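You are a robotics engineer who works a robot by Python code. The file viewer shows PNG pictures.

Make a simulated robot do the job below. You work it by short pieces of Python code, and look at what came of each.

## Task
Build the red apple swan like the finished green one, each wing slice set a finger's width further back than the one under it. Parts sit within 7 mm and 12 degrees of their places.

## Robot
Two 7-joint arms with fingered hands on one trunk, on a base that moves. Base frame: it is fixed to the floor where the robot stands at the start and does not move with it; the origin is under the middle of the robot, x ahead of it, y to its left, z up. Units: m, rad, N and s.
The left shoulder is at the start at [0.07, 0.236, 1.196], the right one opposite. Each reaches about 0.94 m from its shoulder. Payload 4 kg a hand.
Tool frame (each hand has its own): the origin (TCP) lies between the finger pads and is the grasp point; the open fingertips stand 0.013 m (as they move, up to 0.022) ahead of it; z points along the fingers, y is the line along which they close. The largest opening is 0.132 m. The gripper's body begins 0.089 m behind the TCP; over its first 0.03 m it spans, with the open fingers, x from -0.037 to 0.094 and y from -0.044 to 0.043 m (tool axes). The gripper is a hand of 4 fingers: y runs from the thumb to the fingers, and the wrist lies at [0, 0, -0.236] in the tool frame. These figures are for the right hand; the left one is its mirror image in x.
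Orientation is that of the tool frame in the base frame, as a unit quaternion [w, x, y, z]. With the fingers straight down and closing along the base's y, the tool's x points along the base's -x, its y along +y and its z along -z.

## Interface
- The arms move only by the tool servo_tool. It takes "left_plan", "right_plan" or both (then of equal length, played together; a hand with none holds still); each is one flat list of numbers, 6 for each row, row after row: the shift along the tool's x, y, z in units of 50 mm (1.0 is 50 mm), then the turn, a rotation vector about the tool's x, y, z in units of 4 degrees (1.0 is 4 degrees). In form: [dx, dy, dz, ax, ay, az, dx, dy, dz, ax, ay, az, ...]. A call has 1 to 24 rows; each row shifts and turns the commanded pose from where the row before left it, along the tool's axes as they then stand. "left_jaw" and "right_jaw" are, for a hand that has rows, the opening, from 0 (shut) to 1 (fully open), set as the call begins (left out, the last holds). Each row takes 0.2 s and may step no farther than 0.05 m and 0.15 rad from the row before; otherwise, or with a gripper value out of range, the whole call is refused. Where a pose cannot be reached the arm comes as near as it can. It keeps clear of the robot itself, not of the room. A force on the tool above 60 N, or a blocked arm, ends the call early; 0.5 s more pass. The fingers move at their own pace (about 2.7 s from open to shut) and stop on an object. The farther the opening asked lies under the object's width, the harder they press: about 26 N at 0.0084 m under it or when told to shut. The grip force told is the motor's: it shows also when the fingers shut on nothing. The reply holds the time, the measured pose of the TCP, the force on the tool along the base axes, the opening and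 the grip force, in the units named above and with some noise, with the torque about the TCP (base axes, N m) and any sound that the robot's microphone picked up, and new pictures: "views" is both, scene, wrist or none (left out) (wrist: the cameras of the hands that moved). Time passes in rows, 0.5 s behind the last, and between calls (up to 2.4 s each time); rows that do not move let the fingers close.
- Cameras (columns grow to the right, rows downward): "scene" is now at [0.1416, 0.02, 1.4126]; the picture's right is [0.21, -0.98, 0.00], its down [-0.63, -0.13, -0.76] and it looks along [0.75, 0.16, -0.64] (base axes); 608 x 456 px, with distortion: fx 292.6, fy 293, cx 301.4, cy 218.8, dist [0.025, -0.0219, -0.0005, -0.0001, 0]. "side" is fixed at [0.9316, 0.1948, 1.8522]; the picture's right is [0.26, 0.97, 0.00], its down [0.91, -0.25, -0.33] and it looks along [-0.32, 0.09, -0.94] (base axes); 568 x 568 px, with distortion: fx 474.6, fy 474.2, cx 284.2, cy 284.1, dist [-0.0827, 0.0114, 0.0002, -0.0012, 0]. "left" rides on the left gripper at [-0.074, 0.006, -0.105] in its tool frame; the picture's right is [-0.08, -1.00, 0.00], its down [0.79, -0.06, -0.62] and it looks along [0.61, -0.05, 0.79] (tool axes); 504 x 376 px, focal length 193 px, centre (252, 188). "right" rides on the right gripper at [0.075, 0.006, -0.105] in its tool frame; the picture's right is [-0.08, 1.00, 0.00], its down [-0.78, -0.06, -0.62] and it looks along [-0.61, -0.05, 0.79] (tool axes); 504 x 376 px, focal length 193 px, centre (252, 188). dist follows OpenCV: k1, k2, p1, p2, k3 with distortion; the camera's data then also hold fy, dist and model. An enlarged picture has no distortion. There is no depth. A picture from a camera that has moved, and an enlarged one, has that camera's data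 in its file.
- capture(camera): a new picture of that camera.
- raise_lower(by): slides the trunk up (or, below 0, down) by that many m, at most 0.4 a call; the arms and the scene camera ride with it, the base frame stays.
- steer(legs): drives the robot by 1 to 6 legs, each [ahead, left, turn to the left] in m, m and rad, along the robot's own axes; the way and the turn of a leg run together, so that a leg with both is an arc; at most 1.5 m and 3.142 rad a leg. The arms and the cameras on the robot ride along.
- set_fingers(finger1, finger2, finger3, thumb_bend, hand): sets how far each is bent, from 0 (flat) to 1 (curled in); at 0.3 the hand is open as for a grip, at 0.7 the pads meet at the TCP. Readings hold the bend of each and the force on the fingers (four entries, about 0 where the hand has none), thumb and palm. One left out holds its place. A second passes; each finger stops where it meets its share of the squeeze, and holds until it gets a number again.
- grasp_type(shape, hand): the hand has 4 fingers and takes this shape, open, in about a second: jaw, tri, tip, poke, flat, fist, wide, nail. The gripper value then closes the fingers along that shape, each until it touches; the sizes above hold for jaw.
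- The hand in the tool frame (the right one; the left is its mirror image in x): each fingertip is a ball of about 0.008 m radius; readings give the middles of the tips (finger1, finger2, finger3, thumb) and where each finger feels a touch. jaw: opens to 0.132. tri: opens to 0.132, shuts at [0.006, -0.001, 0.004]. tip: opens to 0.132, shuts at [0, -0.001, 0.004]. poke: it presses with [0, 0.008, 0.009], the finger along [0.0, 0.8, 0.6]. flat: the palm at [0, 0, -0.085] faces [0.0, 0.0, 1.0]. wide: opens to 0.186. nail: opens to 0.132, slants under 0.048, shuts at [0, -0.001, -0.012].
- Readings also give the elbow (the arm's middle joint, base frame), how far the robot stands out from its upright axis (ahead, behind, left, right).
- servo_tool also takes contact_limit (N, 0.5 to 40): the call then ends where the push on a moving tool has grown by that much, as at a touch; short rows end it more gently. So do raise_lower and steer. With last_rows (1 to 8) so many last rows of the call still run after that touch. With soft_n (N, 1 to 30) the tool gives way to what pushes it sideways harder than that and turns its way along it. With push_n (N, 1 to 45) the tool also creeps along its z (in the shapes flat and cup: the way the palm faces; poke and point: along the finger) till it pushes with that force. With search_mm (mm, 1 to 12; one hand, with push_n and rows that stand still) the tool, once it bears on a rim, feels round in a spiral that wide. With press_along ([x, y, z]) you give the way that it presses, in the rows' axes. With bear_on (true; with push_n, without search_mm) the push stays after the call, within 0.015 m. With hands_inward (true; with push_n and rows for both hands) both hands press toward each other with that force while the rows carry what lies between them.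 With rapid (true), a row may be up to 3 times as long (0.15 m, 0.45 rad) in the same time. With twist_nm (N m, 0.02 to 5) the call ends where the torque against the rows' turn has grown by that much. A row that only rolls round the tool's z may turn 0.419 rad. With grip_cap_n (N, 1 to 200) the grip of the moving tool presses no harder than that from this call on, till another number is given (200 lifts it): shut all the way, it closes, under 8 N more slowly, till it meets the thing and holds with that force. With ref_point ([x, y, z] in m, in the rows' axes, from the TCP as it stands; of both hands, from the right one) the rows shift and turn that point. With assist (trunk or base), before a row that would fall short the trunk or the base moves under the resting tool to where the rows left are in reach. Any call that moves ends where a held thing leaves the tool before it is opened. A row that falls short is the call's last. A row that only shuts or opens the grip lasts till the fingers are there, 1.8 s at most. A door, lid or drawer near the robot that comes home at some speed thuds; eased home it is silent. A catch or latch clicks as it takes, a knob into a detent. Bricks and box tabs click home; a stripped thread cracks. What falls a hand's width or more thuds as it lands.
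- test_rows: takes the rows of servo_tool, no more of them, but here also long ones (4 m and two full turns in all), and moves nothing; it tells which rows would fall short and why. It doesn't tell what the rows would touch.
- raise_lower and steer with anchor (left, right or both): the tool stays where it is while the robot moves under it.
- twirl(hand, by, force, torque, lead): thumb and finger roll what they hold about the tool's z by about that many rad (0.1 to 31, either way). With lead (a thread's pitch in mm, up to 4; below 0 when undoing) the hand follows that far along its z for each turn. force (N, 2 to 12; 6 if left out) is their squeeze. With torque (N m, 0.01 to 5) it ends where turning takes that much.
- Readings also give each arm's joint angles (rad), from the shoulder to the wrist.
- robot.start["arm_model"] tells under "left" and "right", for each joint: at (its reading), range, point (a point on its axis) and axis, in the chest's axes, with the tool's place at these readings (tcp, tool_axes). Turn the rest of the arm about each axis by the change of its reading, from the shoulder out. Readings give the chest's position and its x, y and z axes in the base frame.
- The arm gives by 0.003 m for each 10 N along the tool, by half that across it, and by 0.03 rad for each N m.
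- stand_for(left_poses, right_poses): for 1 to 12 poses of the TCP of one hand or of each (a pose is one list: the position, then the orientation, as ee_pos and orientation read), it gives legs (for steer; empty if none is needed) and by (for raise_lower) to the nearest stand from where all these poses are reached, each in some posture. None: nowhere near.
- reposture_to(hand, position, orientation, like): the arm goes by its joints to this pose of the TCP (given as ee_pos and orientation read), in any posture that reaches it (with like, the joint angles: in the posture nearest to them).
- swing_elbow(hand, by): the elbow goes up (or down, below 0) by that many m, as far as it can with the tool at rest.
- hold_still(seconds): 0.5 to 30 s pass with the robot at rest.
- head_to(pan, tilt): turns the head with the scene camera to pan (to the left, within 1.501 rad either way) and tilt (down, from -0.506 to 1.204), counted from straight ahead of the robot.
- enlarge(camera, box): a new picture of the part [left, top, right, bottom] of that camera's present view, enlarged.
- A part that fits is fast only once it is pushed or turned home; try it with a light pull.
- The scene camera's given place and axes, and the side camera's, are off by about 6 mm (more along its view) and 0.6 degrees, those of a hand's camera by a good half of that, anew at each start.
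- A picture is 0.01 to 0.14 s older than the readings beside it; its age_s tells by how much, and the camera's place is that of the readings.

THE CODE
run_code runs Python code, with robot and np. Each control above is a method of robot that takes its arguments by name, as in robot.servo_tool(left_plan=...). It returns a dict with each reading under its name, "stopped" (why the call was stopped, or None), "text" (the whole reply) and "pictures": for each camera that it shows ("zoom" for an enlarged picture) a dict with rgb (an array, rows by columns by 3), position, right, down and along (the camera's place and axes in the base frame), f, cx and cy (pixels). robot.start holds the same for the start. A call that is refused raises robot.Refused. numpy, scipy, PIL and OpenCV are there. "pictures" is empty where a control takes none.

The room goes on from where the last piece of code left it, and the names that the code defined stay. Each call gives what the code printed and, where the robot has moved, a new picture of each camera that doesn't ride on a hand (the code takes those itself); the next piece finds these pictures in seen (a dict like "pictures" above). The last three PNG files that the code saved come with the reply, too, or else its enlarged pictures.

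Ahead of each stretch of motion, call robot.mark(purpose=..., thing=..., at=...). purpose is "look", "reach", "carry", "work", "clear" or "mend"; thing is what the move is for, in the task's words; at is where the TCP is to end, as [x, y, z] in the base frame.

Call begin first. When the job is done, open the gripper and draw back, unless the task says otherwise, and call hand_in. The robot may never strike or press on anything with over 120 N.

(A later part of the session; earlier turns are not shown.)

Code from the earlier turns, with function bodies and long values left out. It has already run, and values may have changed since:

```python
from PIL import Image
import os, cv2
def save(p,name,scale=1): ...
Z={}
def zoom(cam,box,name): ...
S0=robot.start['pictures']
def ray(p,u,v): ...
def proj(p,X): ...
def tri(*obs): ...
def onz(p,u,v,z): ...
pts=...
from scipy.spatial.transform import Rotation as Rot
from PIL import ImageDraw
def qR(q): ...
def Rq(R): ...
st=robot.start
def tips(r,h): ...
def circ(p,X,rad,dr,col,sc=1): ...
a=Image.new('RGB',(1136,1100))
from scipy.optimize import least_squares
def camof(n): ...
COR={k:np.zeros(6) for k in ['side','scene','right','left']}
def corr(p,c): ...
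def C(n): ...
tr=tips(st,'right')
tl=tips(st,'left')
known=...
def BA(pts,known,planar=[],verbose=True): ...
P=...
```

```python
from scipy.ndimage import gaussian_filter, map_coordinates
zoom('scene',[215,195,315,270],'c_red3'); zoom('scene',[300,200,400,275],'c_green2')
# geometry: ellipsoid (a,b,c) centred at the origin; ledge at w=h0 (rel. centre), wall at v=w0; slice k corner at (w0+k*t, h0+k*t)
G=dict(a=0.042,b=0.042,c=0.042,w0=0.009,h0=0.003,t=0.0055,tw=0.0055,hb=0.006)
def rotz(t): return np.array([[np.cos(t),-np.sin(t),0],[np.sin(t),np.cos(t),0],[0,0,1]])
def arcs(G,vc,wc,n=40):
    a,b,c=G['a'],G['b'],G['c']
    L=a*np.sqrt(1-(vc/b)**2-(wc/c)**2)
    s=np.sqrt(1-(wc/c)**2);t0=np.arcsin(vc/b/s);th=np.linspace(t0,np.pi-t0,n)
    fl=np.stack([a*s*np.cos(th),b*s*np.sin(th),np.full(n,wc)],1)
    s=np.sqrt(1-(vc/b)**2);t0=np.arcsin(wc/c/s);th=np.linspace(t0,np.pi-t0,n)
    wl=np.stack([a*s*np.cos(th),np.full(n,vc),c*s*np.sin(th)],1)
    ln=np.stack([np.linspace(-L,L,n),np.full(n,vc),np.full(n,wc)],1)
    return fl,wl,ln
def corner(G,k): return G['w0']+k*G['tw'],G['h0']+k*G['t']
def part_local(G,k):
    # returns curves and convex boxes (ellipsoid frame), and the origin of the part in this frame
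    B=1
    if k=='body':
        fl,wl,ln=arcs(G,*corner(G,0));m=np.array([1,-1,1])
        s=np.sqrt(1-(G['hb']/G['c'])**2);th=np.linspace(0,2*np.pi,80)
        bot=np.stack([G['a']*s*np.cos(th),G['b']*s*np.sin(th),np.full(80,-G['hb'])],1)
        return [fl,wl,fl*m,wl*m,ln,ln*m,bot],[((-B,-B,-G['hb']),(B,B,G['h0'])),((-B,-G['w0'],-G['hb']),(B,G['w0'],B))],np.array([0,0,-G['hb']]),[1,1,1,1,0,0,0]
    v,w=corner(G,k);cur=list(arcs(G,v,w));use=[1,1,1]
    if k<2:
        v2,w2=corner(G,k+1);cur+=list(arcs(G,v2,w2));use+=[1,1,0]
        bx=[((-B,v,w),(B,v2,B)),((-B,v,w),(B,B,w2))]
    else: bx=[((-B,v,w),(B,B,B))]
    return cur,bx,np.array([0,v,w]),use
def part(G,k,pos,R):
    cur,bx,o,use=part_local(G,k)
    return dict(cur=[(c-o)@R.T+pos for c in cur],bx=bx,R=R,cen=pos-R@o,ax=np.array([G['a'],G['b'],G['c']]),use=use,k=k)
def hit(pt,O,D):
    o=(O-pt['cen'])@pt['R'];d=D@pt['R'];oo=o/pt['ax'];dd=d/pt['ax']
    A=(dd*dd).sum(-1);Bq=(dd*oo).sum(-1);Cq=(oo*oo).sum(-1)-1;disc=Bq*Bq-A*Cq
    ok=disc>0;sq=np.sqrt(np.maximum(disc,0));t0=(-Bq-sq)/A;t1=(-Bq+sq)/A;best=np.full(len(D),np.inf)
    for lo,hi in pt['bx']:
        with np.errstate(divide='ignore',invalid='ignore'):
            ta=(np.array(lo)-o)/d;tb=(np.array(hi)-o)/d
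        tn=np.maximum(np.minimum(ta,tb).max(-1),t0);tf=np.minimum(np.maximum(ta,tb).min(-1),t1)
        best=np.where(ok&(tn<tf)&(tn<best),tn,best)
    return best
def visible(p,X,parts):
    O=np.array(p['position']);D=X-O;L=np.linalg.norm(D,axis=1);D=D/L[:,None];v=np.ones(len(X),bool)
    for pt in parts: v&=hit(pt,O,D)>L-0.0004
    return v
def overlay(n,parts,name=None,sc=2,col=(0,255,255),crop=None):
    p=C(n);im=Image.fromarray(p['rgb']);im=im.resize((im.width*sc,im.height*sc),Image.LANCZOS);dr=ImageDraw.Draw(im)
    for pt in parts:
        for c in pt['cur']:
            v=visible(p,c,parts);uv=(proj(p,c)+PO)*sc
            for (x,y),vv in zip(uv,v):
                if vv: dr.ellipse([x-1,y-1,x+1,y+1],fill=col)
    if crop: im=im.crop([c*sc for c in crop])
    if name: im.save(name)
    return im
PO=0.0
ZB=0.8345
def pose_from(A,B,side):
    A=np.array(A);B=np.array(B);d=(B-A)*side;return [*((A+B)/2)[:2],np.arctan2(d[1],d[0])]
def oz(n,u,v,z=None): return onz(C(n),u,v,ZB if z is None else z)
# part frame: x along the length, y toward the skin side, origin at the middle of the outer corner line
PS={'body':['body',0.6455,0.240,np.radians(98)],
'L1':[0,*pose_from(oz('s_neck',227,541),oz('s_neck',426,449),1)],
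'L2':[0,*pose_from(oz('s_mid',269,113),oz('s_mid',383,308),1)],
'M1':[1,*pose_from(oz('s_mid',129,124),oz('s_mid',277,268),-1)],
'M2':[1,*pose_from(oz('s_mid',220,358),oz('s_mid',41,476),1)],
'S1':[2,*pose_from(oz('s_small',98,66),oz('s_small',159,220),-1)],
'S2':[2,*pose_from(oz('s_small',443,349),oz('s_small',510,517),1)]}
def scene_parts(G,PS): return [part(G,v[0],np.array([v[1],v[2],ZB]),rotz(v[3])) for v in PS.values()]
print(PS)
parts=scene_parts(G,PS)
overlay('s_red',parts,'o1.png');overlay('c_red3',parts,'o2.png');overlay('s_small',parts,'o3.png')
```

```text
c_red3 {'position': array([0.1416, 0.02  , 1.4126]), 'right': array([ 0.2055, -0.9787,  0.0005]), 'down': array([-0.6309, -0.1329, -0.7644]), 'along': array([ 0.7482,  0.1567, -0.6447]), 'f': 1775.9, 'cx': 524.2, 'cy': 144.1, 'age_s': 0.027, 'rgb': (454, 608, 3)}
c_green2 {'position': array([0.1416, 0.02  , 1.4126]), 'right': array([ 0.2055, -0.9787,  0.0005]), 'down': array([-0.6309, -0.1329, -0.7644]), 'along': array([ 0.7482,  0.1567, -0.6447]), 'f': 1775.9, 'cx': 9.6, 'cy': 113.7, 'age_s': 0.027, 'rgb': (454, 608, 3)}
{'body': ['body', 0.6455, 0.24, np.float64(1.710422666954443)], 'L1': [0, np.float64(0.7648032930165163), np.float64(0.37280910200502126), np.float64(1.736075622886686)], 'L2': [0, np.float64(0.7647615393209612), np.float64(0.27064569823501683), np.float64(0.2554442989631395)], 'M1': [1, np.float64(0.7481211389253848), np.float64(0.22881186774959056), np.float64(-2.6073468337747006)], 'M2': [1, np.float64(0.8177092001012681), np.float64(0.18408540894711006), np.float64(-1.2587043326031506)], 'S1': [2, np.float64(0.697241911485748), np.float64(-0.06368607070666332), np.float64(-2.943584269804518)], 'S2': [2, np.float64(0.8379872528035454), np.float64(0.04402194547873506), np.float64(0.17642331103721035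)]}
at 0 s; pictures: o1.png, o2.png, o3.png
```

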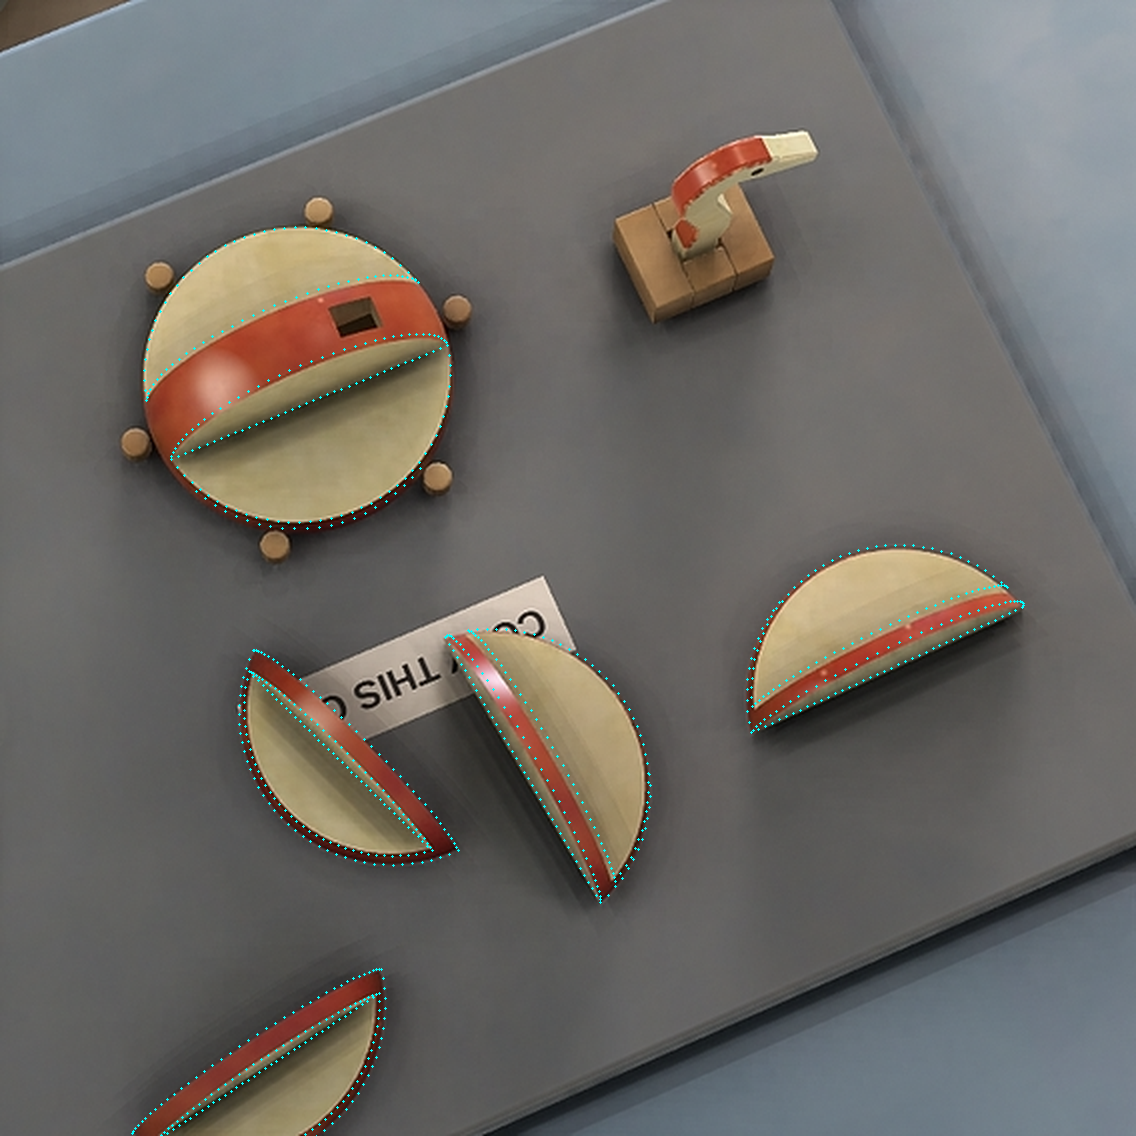

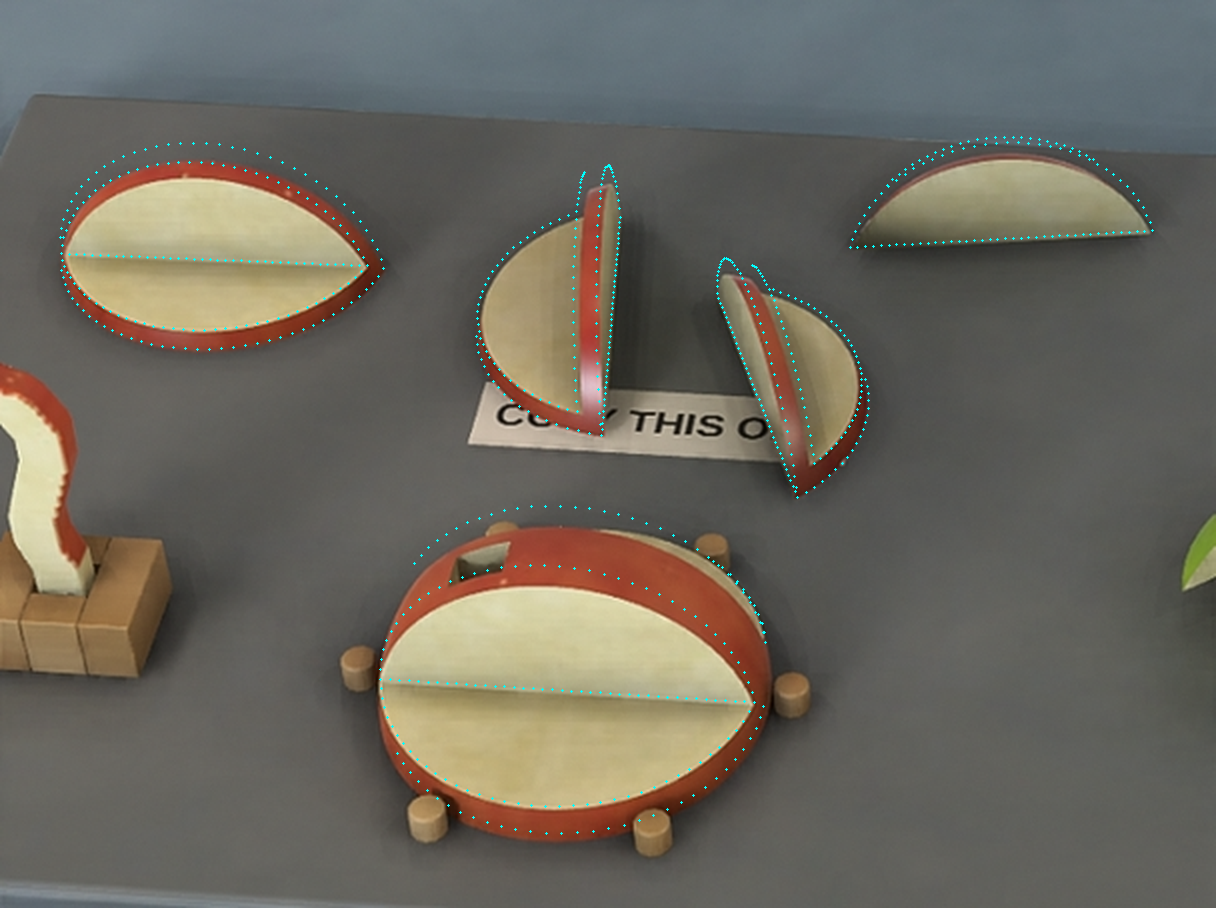

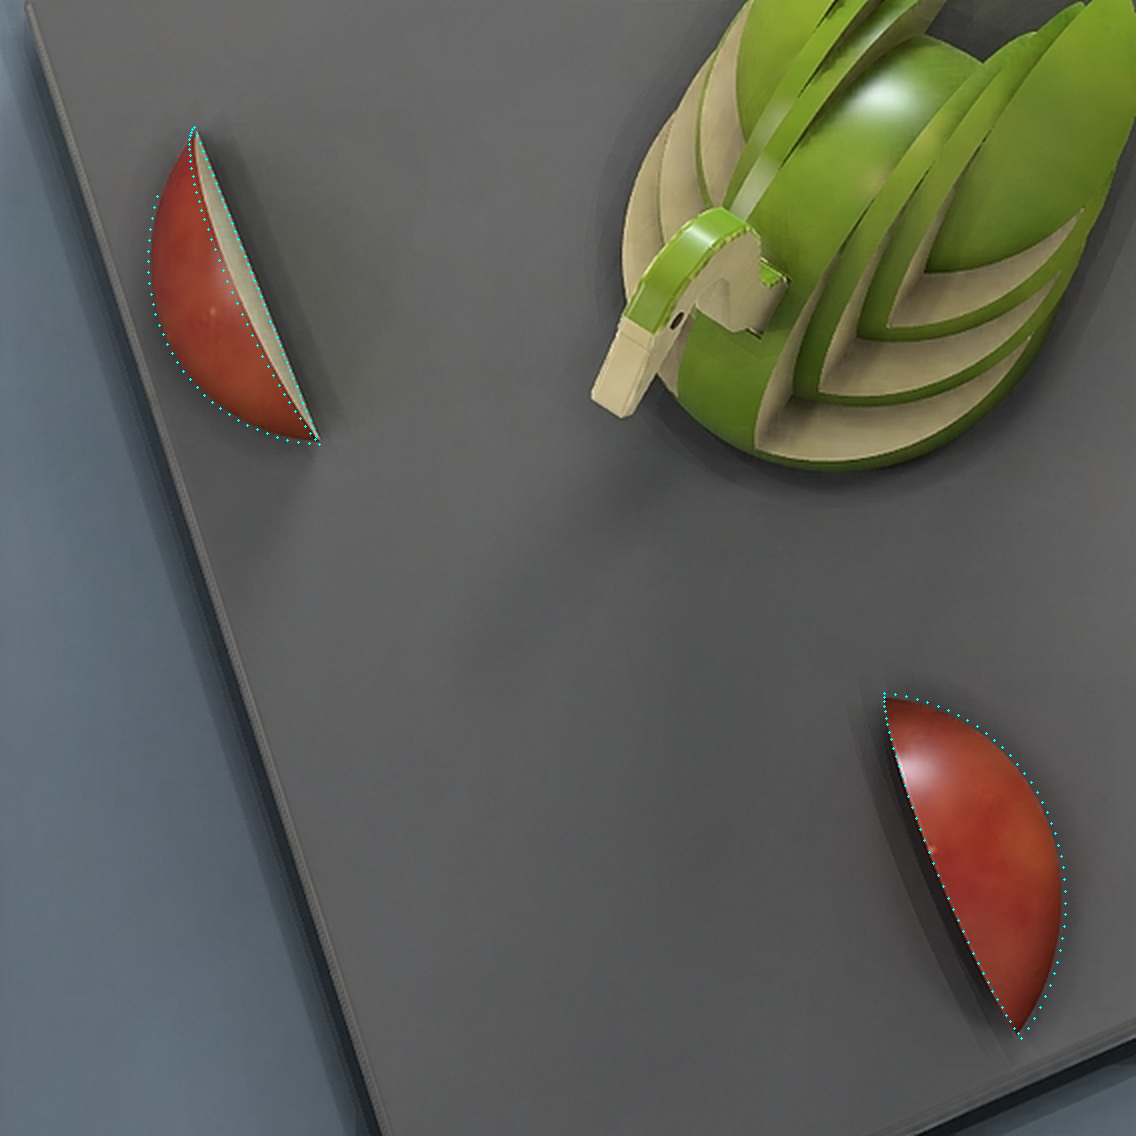

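```python
_ED={}
def lab(n):
    if n not in _ED:
        L=cv2.cvtColor(Z[n]['rgb'],cv2.COLOR_RGB2LAB).astype(float)
        _ED[n]=np.stack([gaussian_filter(L[...,i],1.0)*w for i,w in enumerate([0.6,1.5,1.0])],-1)
    return _ED[n]
MASK={}
def matches(n,parts,rng,sel=None,thr=2.0,p=None):
    p=p or C(n);I=lab(n);H,W=I.shape[:2];out=[]
    for pi,pt in enumerate(parts):
        if sel is not None and pi not in sel: continue
        for ci,c in enumerate(pt['cur']):
            if not pt['use'][ci]: continue
            v=visible(p,c,parts);uv=proj(p,c);tg=np.gradient(uv,axis=0);ln=np.linalg.norm(tg,axis=1);tg/=ln[:,None]+1e-9;nr=np.stack([-tg[:,1],tg[:,0]],1)
            v&=(uv[:,0]>rng+2)&(uv[:,0]<W-rng-3)&(uv[:,1]>rng+2)&(uv[:,1]<H-rng-3)&((c-p['position'])@p['along']>0.02);v[[0,-1]]=False
            if n in MASK:
                ii=np.clip(uv.astype(int),0,[W-1,H-1]); v&=~MASK[n][ii[:,1],ii[:,0]]
            idx=np.where(v)[0]
            if not len(idx): continue
            s=np.arange(-rng,rng+.01,0.5);Q=uv[idx,None]+s[None,:,None]*nr[idx,None]
            val=np.stack([map_coordinates(I[...,k],[Q[...,1]-0.5,Q[...,0]-0.5],order=1) for k in range(3)],-1)
            g=np.linalg.norm(np.gradient(val,0.5,axis=1),axis=-1)
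            pk=np.zeros_like(g);pk[:,1:-1]=np.where((g[:,1:-1]>=g[:,:-2])&(g[:,1:-1]>=g[:,2:])&(g[:,1:-1]>thr),np.minimum(g[:,1:-1],8)*np.exp(-(s[1:-1]/rng)**2*1.5),0)
            j=pk.argmax(1);ok=pk.max(1)>0;r=np.arange(len(idx));jj=np.clip(j,1,len(s)-2)
            a,b,cc=g[r,jj-1],g[r,jj],g[r,jj+1];ds=0.25*(a-cc)/np.minimum(a-2*b+cc,-1e-6)
            q=uv[idx]+(s[jj]+np.clip(ds,-.5,.5))[:,None]*nr[idx]
            if ok.any(): out.append((pi,ci,idx[ok],q[ok],nr[idx][ok]))
    return out
def edgefit(build,x0,views,rngs=(10,6,4,3),sel=None,prior=None,camf=None):
    x=np.array(x0,float)
    for rng in rngs:
        parts=build(x);cf=camf or (lambda x,n:C(n))
        M={n:matches(n,parts,rng,sel,p=cf(x,n)) for n in views}
        def res(x):
            ps=build(x);r=[]
            for n in views:
                p=cf(x,n)
                for pi,ci,idx,q,nr in M[n]: r.append(((proj(p,ps[pi]['cur'][ci][idx])-q)*nr).sum(1))
            if prior: r.append(prior(x))
            return np.concatenate(r)
        s=least_squares(res,x,loss='cauchy',f_scale=max(0.7,rng/5),x_scale=0.001,max_nfev=25);x=s.x
    r=res(x);print('n',len(r),'median px',np.median(np.abs(r)).round(2),'inl',(np.abs(r)<1.5).mean().round(2))
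    return x
G.update(a=0.0425,b=0.0425,c=0.0425,h0=0.008,hb=0.002)
gk=['a','b','c','w0','h0','t','tw','hb'];pn=list(PS)
def unpack(x):
    g=dict(zip(gk,x[:8]));return g,{k:[PS[k][0],*x[8+3*i:11+3*i]] for i,k in enumerate(pn)}
def build(x):
    g,ps=unpack(x);return [part(g,v[0],np.array([v[1],v[2],x[-1]]),rotz(v[3])) for v in ps.values()]
x0=[G[k] for k in gk]+[a for k in pn for a in PS[k][1:]]+[ZB]
x=edgefit(build,x0,['s_body','s_mid','s_neck','s_small','c_red2','c_red3'],rngs=(10,8,6,4,3,3))
G,PS=unpack(x);ZB=x[-1];print({k:round(v*1000,2) for k,v in G.items()},ZB)
for k,v in PS.items(): print(k,np.array(v[1:3]),np.degrees(v[3]).round(1))
parts=scene_parts(G,PS)
overlay('s_red',parts,'o1.png');overlay('c_red3',parts,'o2.png')
```

```text
n 2777 median px 0.13 inl 0.98
{'a': np.float64(42.89), 'b': np.float64(42.86), 'c': np.float64(42.83), 'w0': np.float64(9.0), 'h0': np.float64(9.0), 't': np.float64(4.92), 'tw': np.float64(4.98), 'hb': np.float64(0.1)} 0.8337614836760386
body [0.6451 0.2401] 98.0
L1 [0.7651 0.3728] 99.3
L2 [0.7647 0.2702] 15.1
M1 [0.7479 0.2289] -149.6
M2 [0.8175 0.184 ] -72.3
S1 [ 0.6971 -0.0636] -168.6
S2 [0.8379 0.0433] 9.9
at 0 s; pictures: o1.png, o2.png
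```

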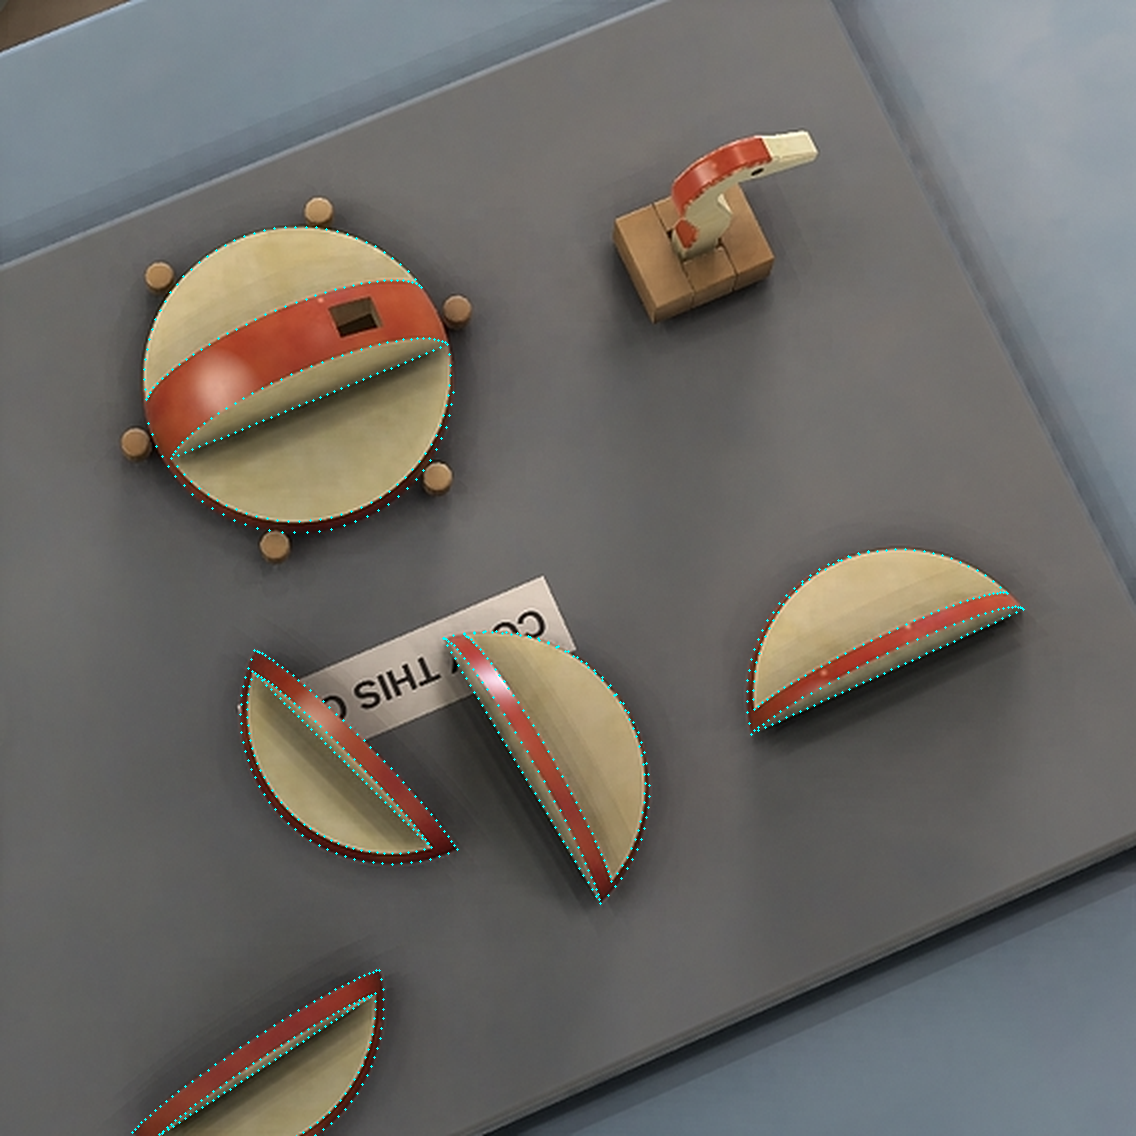

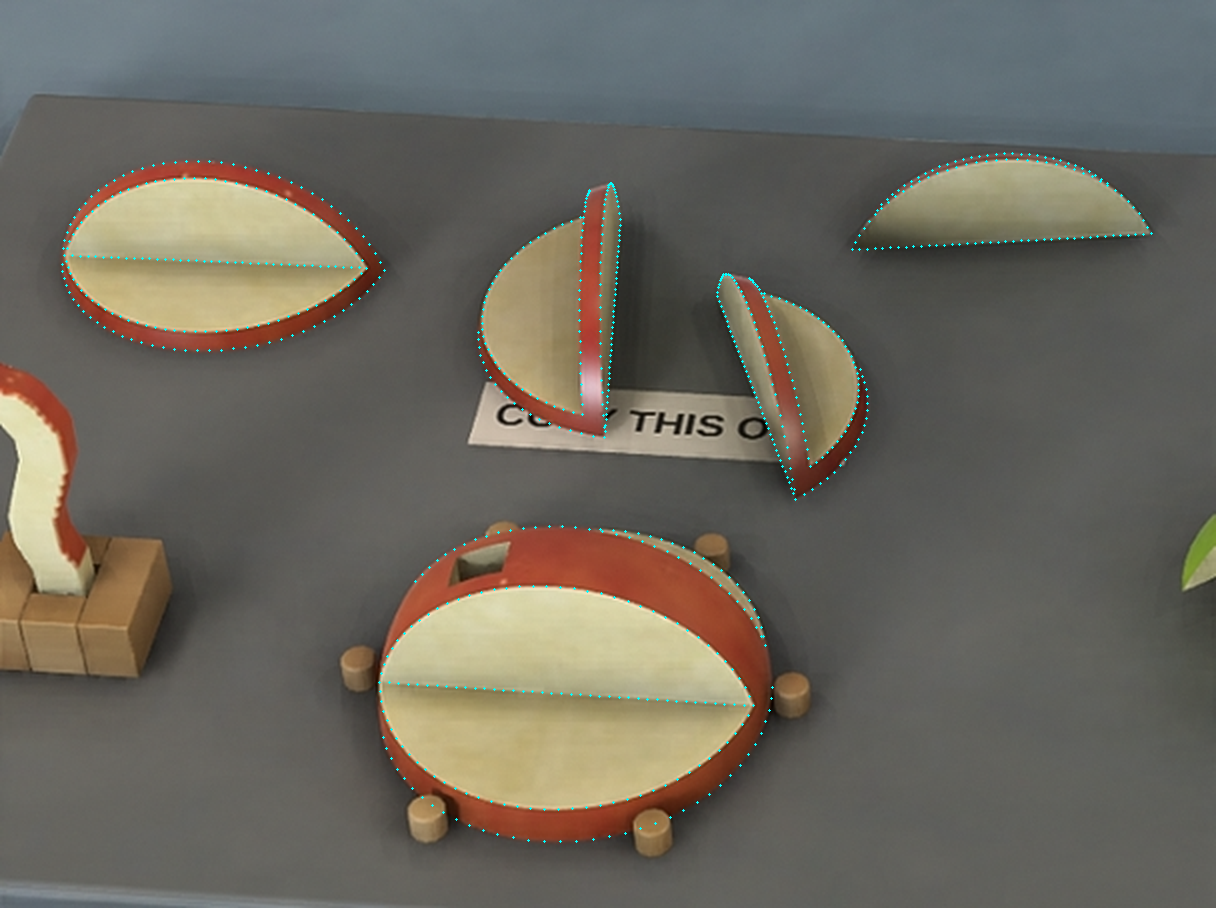

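```python
def swan(G,pos,yaw,offs,gap=0):
    R=rotz(yaw);out=[part(G,'body',pos,R)]
    for si,s in enumerate((1,-1)):
        for k in range(3):
            v,w=corner(G,k)
            out.append(part(G,k,pos+R@np.array([-offs[si*3+k],s*(v+gap),w]),R if s>0 else R@rotz(np.pi)))
    return out
tA=P['green tip R'];tB=P['green tip L'];mid=(tA+tB)/2;d=tB-tA;yaw=np.arctan2(d[1],d[0])-np.pi/2
f=np.array([np.cos(yaw),np.sin(yaw),0]);cen=mid+f*(0.0335+0.036)
def buildg(x): return swan(G,np.array([x[0],x[1],x[9]]),x[2],x[3:9])
xg=np.array([cen[0],cen[1],yaw,.012,.024,.036,.012,.024,.036,ZB])
xg=edgefit(buildg,xg,['s_green'],rngs=(14,10,8,6,4,3),prior=lambda x:np.array([(x[9]-ZB)/0.00002]))
print(xg,np.degrees(xg[2]))
overlay('s_green',buildg(xg),'o1.png');overlay('r_green',buildg(xg),'o2.png')
zoom('scene',[200,215,250,255],'c_neck')
```

```text
n 586 median px 0.65 inl 0.87
[ 0.7203  0.0484 -0.8026  0.0117  0.0236  0.0352  0.0121  0.0239  0.0366  0.8338] -45.98327142345176
c_neck {'position': array([0.1416, 0.02  , 1.4126]), 'right': array([ 0.2055, -0.9787,  0.0005]), 'down': array([-0.6309, -0.1329, -0.7644]), 'along': array([ 0.7482,  0.1567, -0.6447]), 'f': 3331.7, 'cx': 1172.2, 'cy': 43.3, 'age_s': 0.027, 'rgb': (454, 608, 3)}
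at 0 s; pictures: o1.png, o2.png, c_neck.png
```

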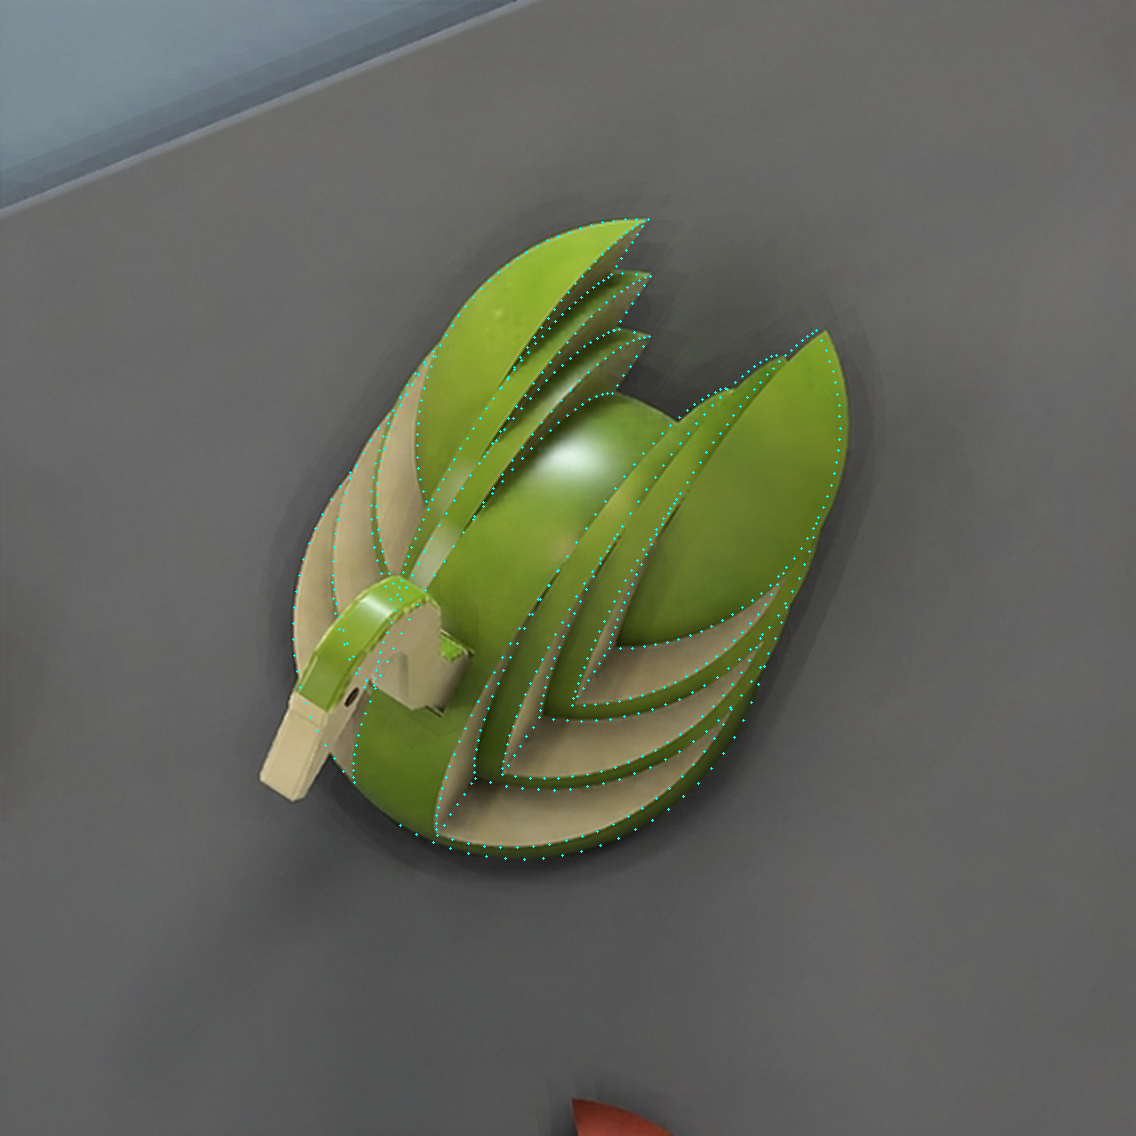

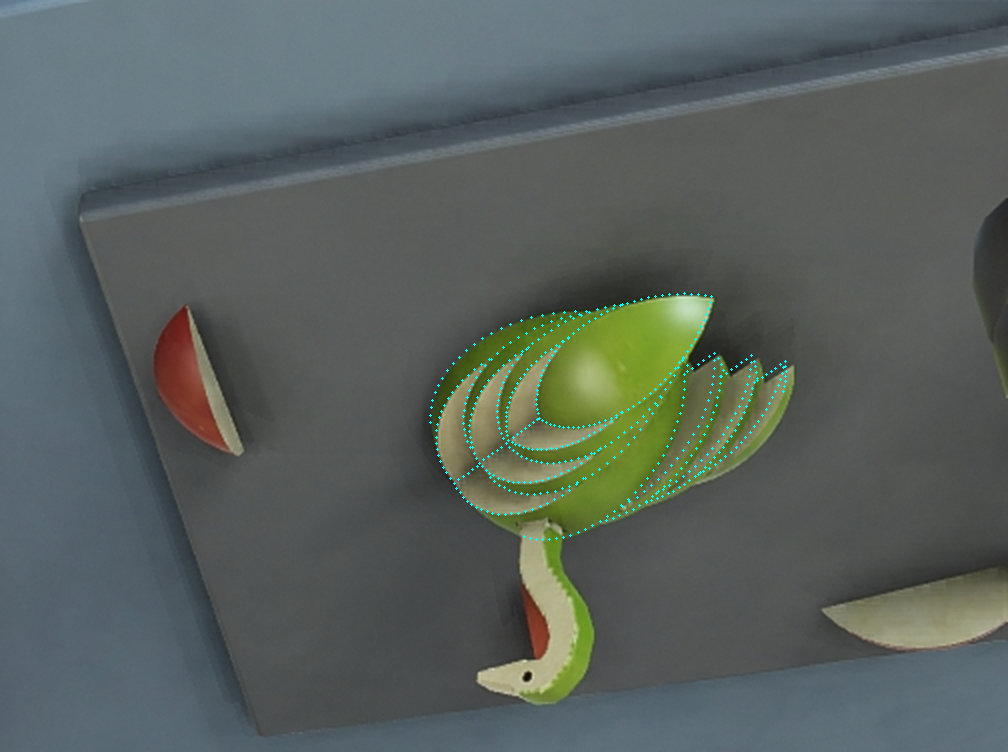

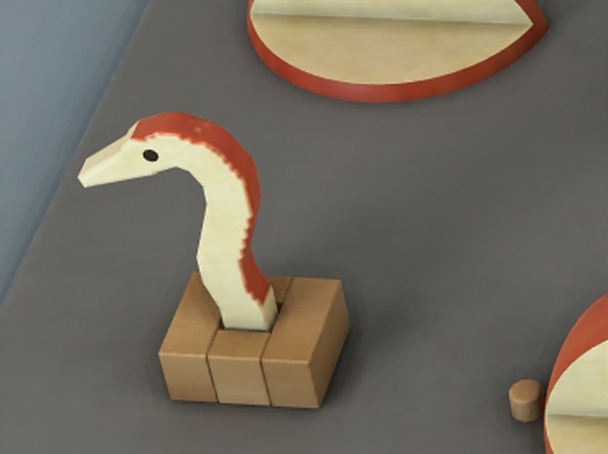

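```python
G.update(a=0.0429,b=0.0429,c=0.0429,w0=.009,h0=.009,t=.005,tw=.005,hb=0.0001)
BP=np.array([*PS['body'][1:3],ZB]);BR=rotz(PS['body'][3])
def onsph(n,u,v,cen,R=0.0429):
    o,d=ray(C(n),u,v);b=(o-cen)@d;t=-b-np.sqrt(b*b-((o-cen)@(o-cen)-R*R));return o+t*d
for uv in [(273,197),(302,189),(311,212),(281,220)]: print('socket',(onsph('s_body',*uv,BP)-BP)@BR*1000)
for uv in [(345,262),(375,254),(376,238),(352,245)]: print('socket c',(onsph('c_red2',*uv,BP)-BP)@BR*1000)
save(Z['s_neck']['rgb'][80:260,105:295],'o1.png',5)
save(Z['c_neck']['rgb'][90:430,50:380],'o2.png',3)
save(Z['s_body']['rgb'][165:245,250:340],'o3.png',8)
```

```text
socket [12.2837  4.7812 40.8248]
socket [23.6636  4.9941 35.4331]
socket [23.225  -4.4014 35.8   ]
socket [11.5625 -4.3861 41.079 ]
socket c [24.4069  3.6456 35.0916]
socket c [10.8145  3.9134 41.3297]
socket c [12.4997 -6.471  40.5252]
socket c [23.4693 -6.5516 35.3083]
at 0 s; pictures: o1.png, o2.png, o3.png
```

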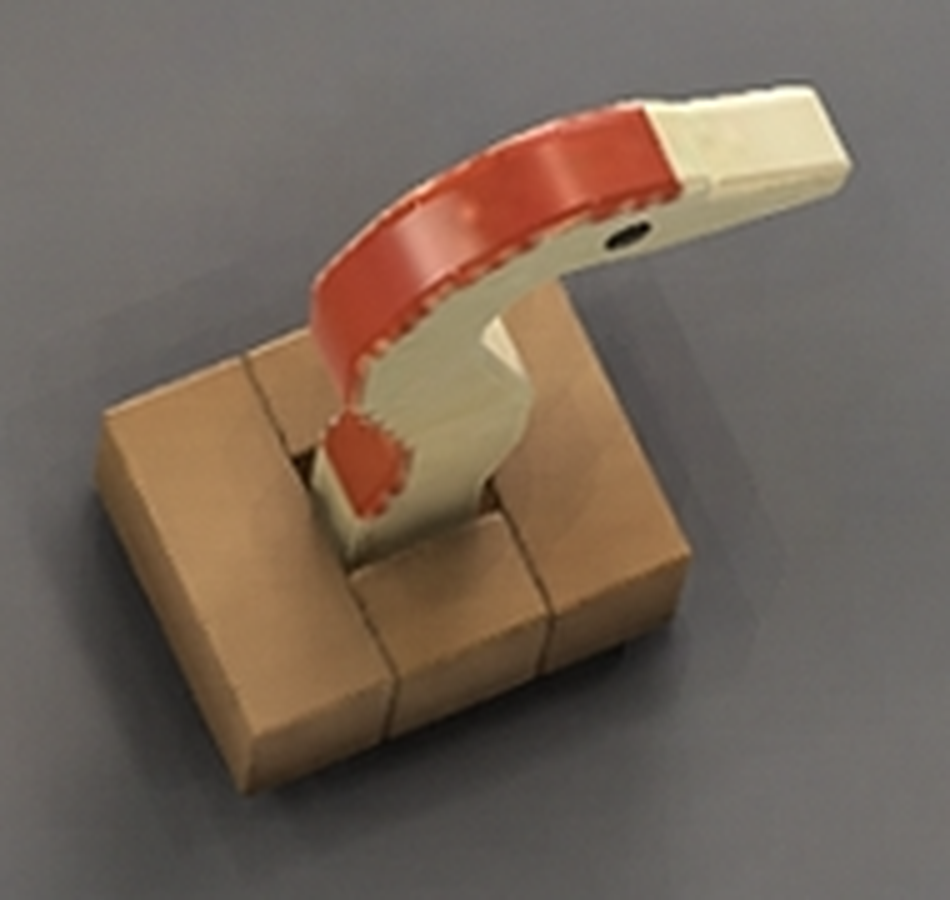

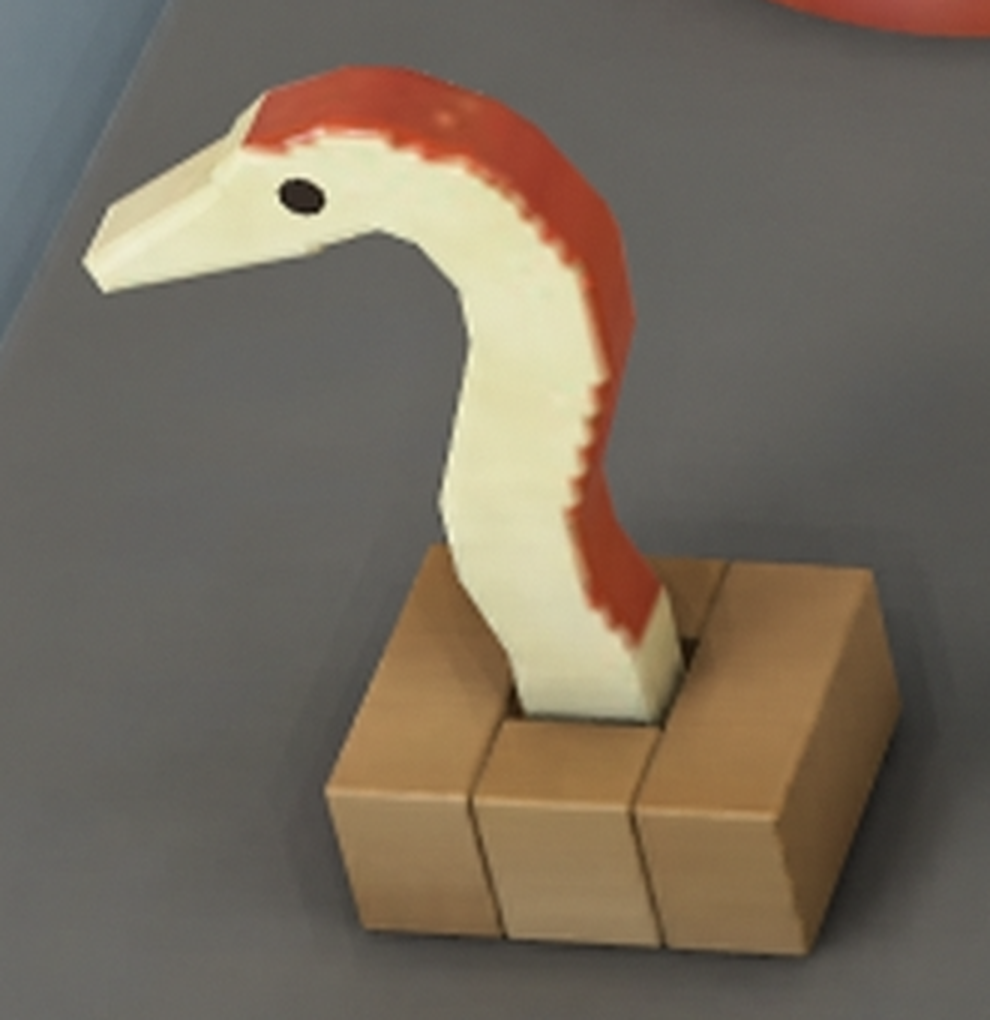

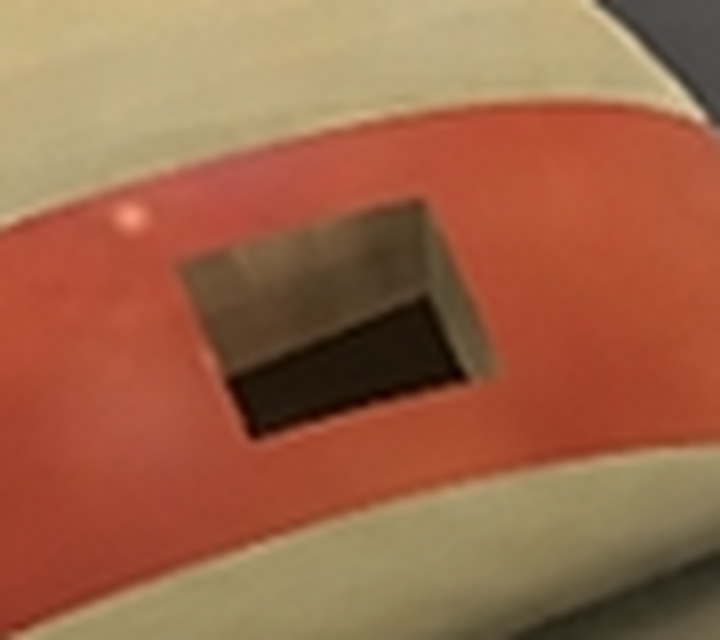

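```python
sN=lambda x,y:(C('s_neck'),105+x/5,80+y/5)
cN=lambda x,y:(C('c_neck'),50+x/3,90+y/3)
H={}
for k,a,b in [('near-y',(104,413),(777,820)),('far-y',(256,735),(872,570)),('far+y',(690,552),(432,547)),('near mid',(243,359),(636,806)),('far mid',(391,680),(728,563)),('hole near-y',(290,456),(661,728))]:
    X,e=tri(sN(*a),cN(*b));H[k]=X;print(k,(X-BP)@BR*1000,e)
zt=np.mean([X[2] for X in H.values()]);print(zt-ZB)
hc=[onz(*sN(*a),zt) for a in [(290,456),(350,575),(503,511)]];print([(h-BP)@BR*1000 for h in hc])
HC=(hc[0]+hc[2])/2;HC[2]=ZB;print('holder centre',HC,(HC-BP)@BR*1000)
for k,a,b in [('beak near',(810,88),(84,262)),('beak far',(850,165),(110,205)),('red end near',(642,102),(245,145)),('red end far',(683,187),(265,92))]:
    X,e=tri(sN(*a),cN(*b));print(k,(X-HC)@BR*1000,e)
def onplane(p,u,v,O,n):
    o,d=ray(p,u,v);return o+d*((O-o)@n)/(d@n)
outl=[(524,715),(510,660),(460,582),(440,502),(470,340),(460,290),(418,245),(380,230),(320,250),(105,292),(84,262),(215,178),(245,145),(320,128),(400,145),(480,172),(540,225),(582,275),(605,375),(568,515),(592,600),(635,650),(648,718)]
NO=np.array([(onplane(*cN(*a),HC+BR[:,1]*0.004,BR[:,1])-HC)@BR for a in outl]);print((NO[:,[0,2]]*1000).round(1).tolist())
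print('eye',(onplane(*cN(302,196),HC+BR[:,1]*0.004,BR[:,1])-HC)@BR*1000)
# socket depth: its near wall's lower edge
for a in [(227,378),(428,294)]: print('sock bottom',(onplane(C('s_body'),250+a[0]/8,165+a[1]/8,BP+BR[:,1]*0.0048,BR[:,1])-BP)@BR*1000)
for a in [(177,263),(425,198),(502,377),(250,441)]: print('sock top',(onsph('s_body',250+a[0]/8,165+a[1]/8,BP)-BP)@BR*1000)
GP=np.array([xg[0],xg[1],ZB]);GR=rotz(xg[2])
print('green eye',(onplane(C('s_green'),176,348.5,GP+GR[:,1]*0.004,GR[:,1])-GP)@GR*1000,(onplane(C('r_green'),263.5,338.5,GP-GR[:,1]*0.004,GR[:,1])-GP)@GR*1000,(onplane(C('c_green'),307,119,GP-GR[:,1]*0.004,GR[:,1])-GP)@GR*1000)
```

```text
near-y [96.9609  4.0953 15.5457] [0.0, 0.0]
far-y [ 96.9623 -23.3582  15.7692] [0.0, 0.0]
far+y [132.6025 -23.0635  15.6209] [0.0, 0.0]
near mid [108.1791   3.7987  15.8103] [0.1, 0.1]
far mid [108.295  -23.2935  15.6186] [0.3, 0.3]
hole near-y [108.4084  -4.53    15.94  ] [0.1, 0.1]
0.015717441783090758
[array([108.3347,  -4.5002,  15.7174]), array([108.5885, -14.7475,  15.7174]), array([121.1554, -14.6801,  15.7174])]
holder centre [0.6387 0.355  0.8338] [114.7451  -9.5901   0.    ]
beak near [30.8654  3.4176 61.0308] [0.1, 0.1]
beak far [31.0175 -3.0211 60.9934] [0.1, 0.1]
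red end near [16.0914  3.3797 74.0916] [0.2, 0.2]
red end far [16.5261 -3.2744 73.3984] [0.1, 0.1]
[[5.1, 15.3], [5.1, 21.4], [7.6, 29.7], [7.6, 38.3], [2.0, 55.8], [1.8, 61.0], [4.2, 65.4], [6.8, 66.8], [11.9, 64.3], [29.6, 58.6], [30.6, 61.6], [18.6, 71.1], [15.6, 74.7], [9.5, 76.8], [3.6, 75.6], [-2.0, 73.3], [-5.7, 68.3], [-8.0, 63.3], [-8.0, 53.0], [-2.4, 37.8], [-2.6, 28.6], [-5.1, 23.4], [-4.9, 15.9]]
eye [12.2125  4.     69.7837]
sock bottom [13.9495  4.8    19.3578]
sock bottom [23.989   4.8    19.6288]
sock top [11.8512  4.5572 40.9779]
sock top [23.9429  4.6105 35.2972]
sock top [23.8352 -4.5756 35.3745]
sock top [11.6296 -4.4571 41.0524]
green eye [29.6722  4.     91.1548] [30.2194 -4.     90.3616] [29.5974 -4.     89.797 ]
at 0 s; pictures: none, as the robot has not moved
```

```python
Z['s0']=S0['side'];Z['c0']=S0['scene'];Z['r0']=S0['right'];Z['l0']=S0['left']
X,e=tri((C('s0'),482,175),(C('c0'),4,279));print('table near left',X,e);zt_=X[2]
print('table near right',oz('c0',524,315,zt_),'edge',oz('s0',0,365,zt_),'far right',oz('c0',470,207,zt_))
print('cabinet feet',oz('c0',131,394,0),oz('c0',421,419,0))
print('wall right at floor',oz('c0',433,440,0),oz('c0',430,415,0),oz('s0',88,325,0),oz('s0',50,200,0))
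print('dark table legs',oz('s0',329,215,0),oz('s0',467,163,0),oz('s0',259,83,0),'corner',oz('s0',347,140,0.75))
print('base',[oz('s0',u,v,0.2).round(3) for u,v in [(108,208),(112,258),(160,290),(222,273),(248,230),(240,185)]])
print(robot.start['text'][-600:])
```

```text
table near left [0.4304 0.8504 0.815 ] [2.1, 2.1]
table near right [ 0.6091 -0.3905  0.815 ] edge [ 0.6003 -0.3816  0.815 ] far right [ 1.0063 -0.3544  0.815 ]
cabinet feet [0.4521 0.8414 0.    ] [ 0.6298 -0.3797  0.    ]
wall right at floor [ 0.5657 -0.4201  0.    ] [ 0.6529 -0.4175  0.    ] [ 0.2676 -0.4595  0.    ] [-0.3591 -0.5579  0.    ]
dark table legs [0.0498 0.6287 0.    ] [-0.0439  1.327   0.    ] [-0.7409  0.5118  0.    ] corner [0.1966 0.5703 0.75  ]
base [array([-0.117, -0.25 ,  0.2  ]), array([ 0.101, -0.265,  0.2  ]), array([ 0.276, -0.109,  0.2  ]), array([0.271, 0.127, 0.2  ]), array([0.125, 0.263, 0.2  ]), array([-0.077,  0.279,  0.2  ])]
right_bend: [0.3, 0.3, 0.3, 0.3]
right_finger forces: [0.0, 0.0, 0.0, 0.0, 0.0, 0.0]
right_fingertips: [[0.0227, 0.0742, 0.0052], [-0.0009, 0.0742, 0.0055], [-0.023, 0.0734, 0.006], [0.0003, -0.0745, 0.0038]]
right_joint angles: [2.295, 0.36, -1.658, 1.967, -1.459, 0.688, 1.618]
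right_elbow: [0.3224, -0.3303, 1.4171]
trunk travel left (down, up): [-0.675, 0.265]
robot x, y, heading: [0.0001, -0.0008, -0.0]
stands out: [0.549, 0.288, 0.521, 0.387]
chest position: [0.0037, 0.0019, 1.1956]
chest axes: [[1.0, 0.0, -0.0028], [0.0, 1.0, -0.0011], [0.0028, 0.0011, 1.0]]
head pan, tilt: [0.208, 0.698]
at 0 s; pictures: none, as the robot has not moved
```

```python
AM=robot.start['arm_model']['right']
def rod(a,t):
    K=np.array([[0,-a[2],a[1]],[a[2],0,-a[0]],[-a[1],a[0],0]]);return np.eye(3)+np.sin(t)*K+(1-np.cos(t))*K@K
AX=[np.array(a)/np.linalg.norm(a) for a in AM['axis']];PT=np.array(AM['point']);RNG=np.array(AM['range']);AT=np.array(AM['at'])
TA=np.array(AM['tool_axes']).T;U,_,Vt=np.linalg.svd(TA);TA=U@Vt
def fk(q,full=False):
    R=np.eye(3);t=np.zeros(3);ps=[];ax=[]
    for i in range(7):
        ps.append(R@PT[i]+t);ax.append(R@AX[i]);Ri=rod(AX[i],q[i]-AT[i]);t=t+R@(PT[i]-Ri@PT[i]);R=R@Ri
    p=R@np.array(AM['tcp'])+t
    return (p,R@TA,np.array(ps),np.array(ax)) if full else (p,R@TA)
def ik(p,R,q0,it=60,cen=0.3):
    q=np.array(q0,float);mid=RNG.mean(1);half=(RNG[:,1]-RNG[:,0])/2
    for i in range(it):
        pp,RR,ps,ax=fk(q,True);e=np.concatenate([p-pp,0.3*Rot.from_matrix(R@RR.T).as_rotvec()])
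        J=np.vstack([np.cross(ax,pp-ps).T,0.3*ax.T]);Ji=J.T@np.linalg.inv(J@J.T+1e-4*np.eye(6))
        g=-((q-mid)/half)**5/half*(cen if i<it-8 else 0);dq=Ji@e+(np.eye(7)-Ji@J)@g
        dq*=min(1,0.25/max(abs(dq).max(),1e-9));q=np.clip(q+dq,RNG[:,0],RNG[:,1])
    return q,np.linalg.norm(e),np.minimum(q-RNG[:,0],RNG[:,1]-q).min()
def down(ydeg):
    y=np.array([np.cos(np.radians(ydeg)),np.sin(np.radians(ydeg)),0]);z=np.array([0,0,-1.]);return np.stack([np.cross(y,z),y,z],1)
def tilt(R,deg): return R@Rot.from_rotvec([np.radians(deg),0,0]).as_matrix()
keys={'L1':([.768,.342,.86],down(189)),'placeL':([.64,.19,.87],down(188)),'L2':([.795,.28,.86],down(285)),'M1':([.77,.24,.86],down(300)),'M2':([.825,.16,.86],down(198)),
'S1':([.68,-.07,.86],tilt(down(100),-20)),'S2':([.82,.04,.86],tilt(down(100),20)),'S1b':([.72,-.06,.86],tilt(down(281),20)),'S2b':([.86,.05,.86],tilt(down(280),-20)),'pSl':([.635,.18,.87],tilt(down(188),20)),'pSr':([.675,.18,.87],tilt(down(188),-20)),'neck':([.638,.355,.90],down(188))}
for bx,by,h,dz in [(.16,.22,8,0),(.16,.22,20,0),(.16,.22,20,.12),(.16,.22,8,.12),(.16,.22,20,-.1),(.17,.26,12,.2)]:
    Rc=rotz(np.radians(h));c=np.array([bx,by,1.1956+dz]);o=[]
    for k,(p,R) in keys.items():
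        q,e,m=ik(Rc.T@(np.array(p)-c),Rc.T@R,AT);o.append(f'{k}:{m:.2f}'+('!' if e>0.002 else ''))
        if k=='placeL': qq=q
    print(bx,by,h,dz,' '.join(o),qq.round(2))
```

```text
0.16 0.22 8 0 L1:0.21 placeL:0.37 L2:0.00! M1:0.00! M2:0.31 S1:0.26 S2:0.19 S1b:0.00! S2b:0.00! pSl:0.29 pSr:0.30 neck:0.33 [ 1.94  0.38 -2.1   1.92 -1.1   0.2  -0.07]
0.16 0.22 20 0 L1:0.33 placeL:0.31 L2:0.35 M1:0.00! M2:0.28 S1:0.17 S2:0.16 S1b:0.17 S2b:0.16 pSl:0.12 pSr:0.29 neck:0.38 [ 1.97  0.68 -2.13  2.11 -1.16  0.11  0.01]
0.16 0.22 20 0.12 L1:0.34 placeL:0.34 L2:0.39 M1:0.00! M2:0.34 S1:0.51 S2:0.21 S1b:0.25 S2b:0.24 pSl:0.30 pSr:0.32 neck:0.37 [ 1.59  0.67 -2.05  1.94 -1.13 -0.15 -0.12]
0.16 0.22 8 0.12 L1:0.13 placeL:0.37 L2:0.19 M1:0.12 M2:0.33 S1:0.43 S2:0.20 S1b:0.00! S2b:0.33 pSl:0.35 pSr:0.32 neck:0.32 [ 1.61  0.37 -2.06  1.76 -1.1  -0.05 -0.2 ]
0.16 0.22 20 -0.1 L1:0.32 placeL:0.28 L2:0.30 M1:0.00! M2:0.24 S1:0.00! S2:0.06 S1b:0.00! S2b:0.04 pSl:0.06 pSr:0.23 neck:0.37 [ 2.25  0.67 -2.14  2.15 -1.19  0.37  0.03]
0.17 0.26 12 0.2 L1:0.35 placeL:0.38 L2:0.34 M1:0.01 M2:0.39 S1:0.58 S2:0.25 S1b:0.18 S2b:0.33 pSl:0.45 pSr:0.32 neck:0.36 [ 1.35  0.58 -1.97  1.74 -1.09 -0.27 -0.36]
at 0 s; pictures: none, as the robot has not moved
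```

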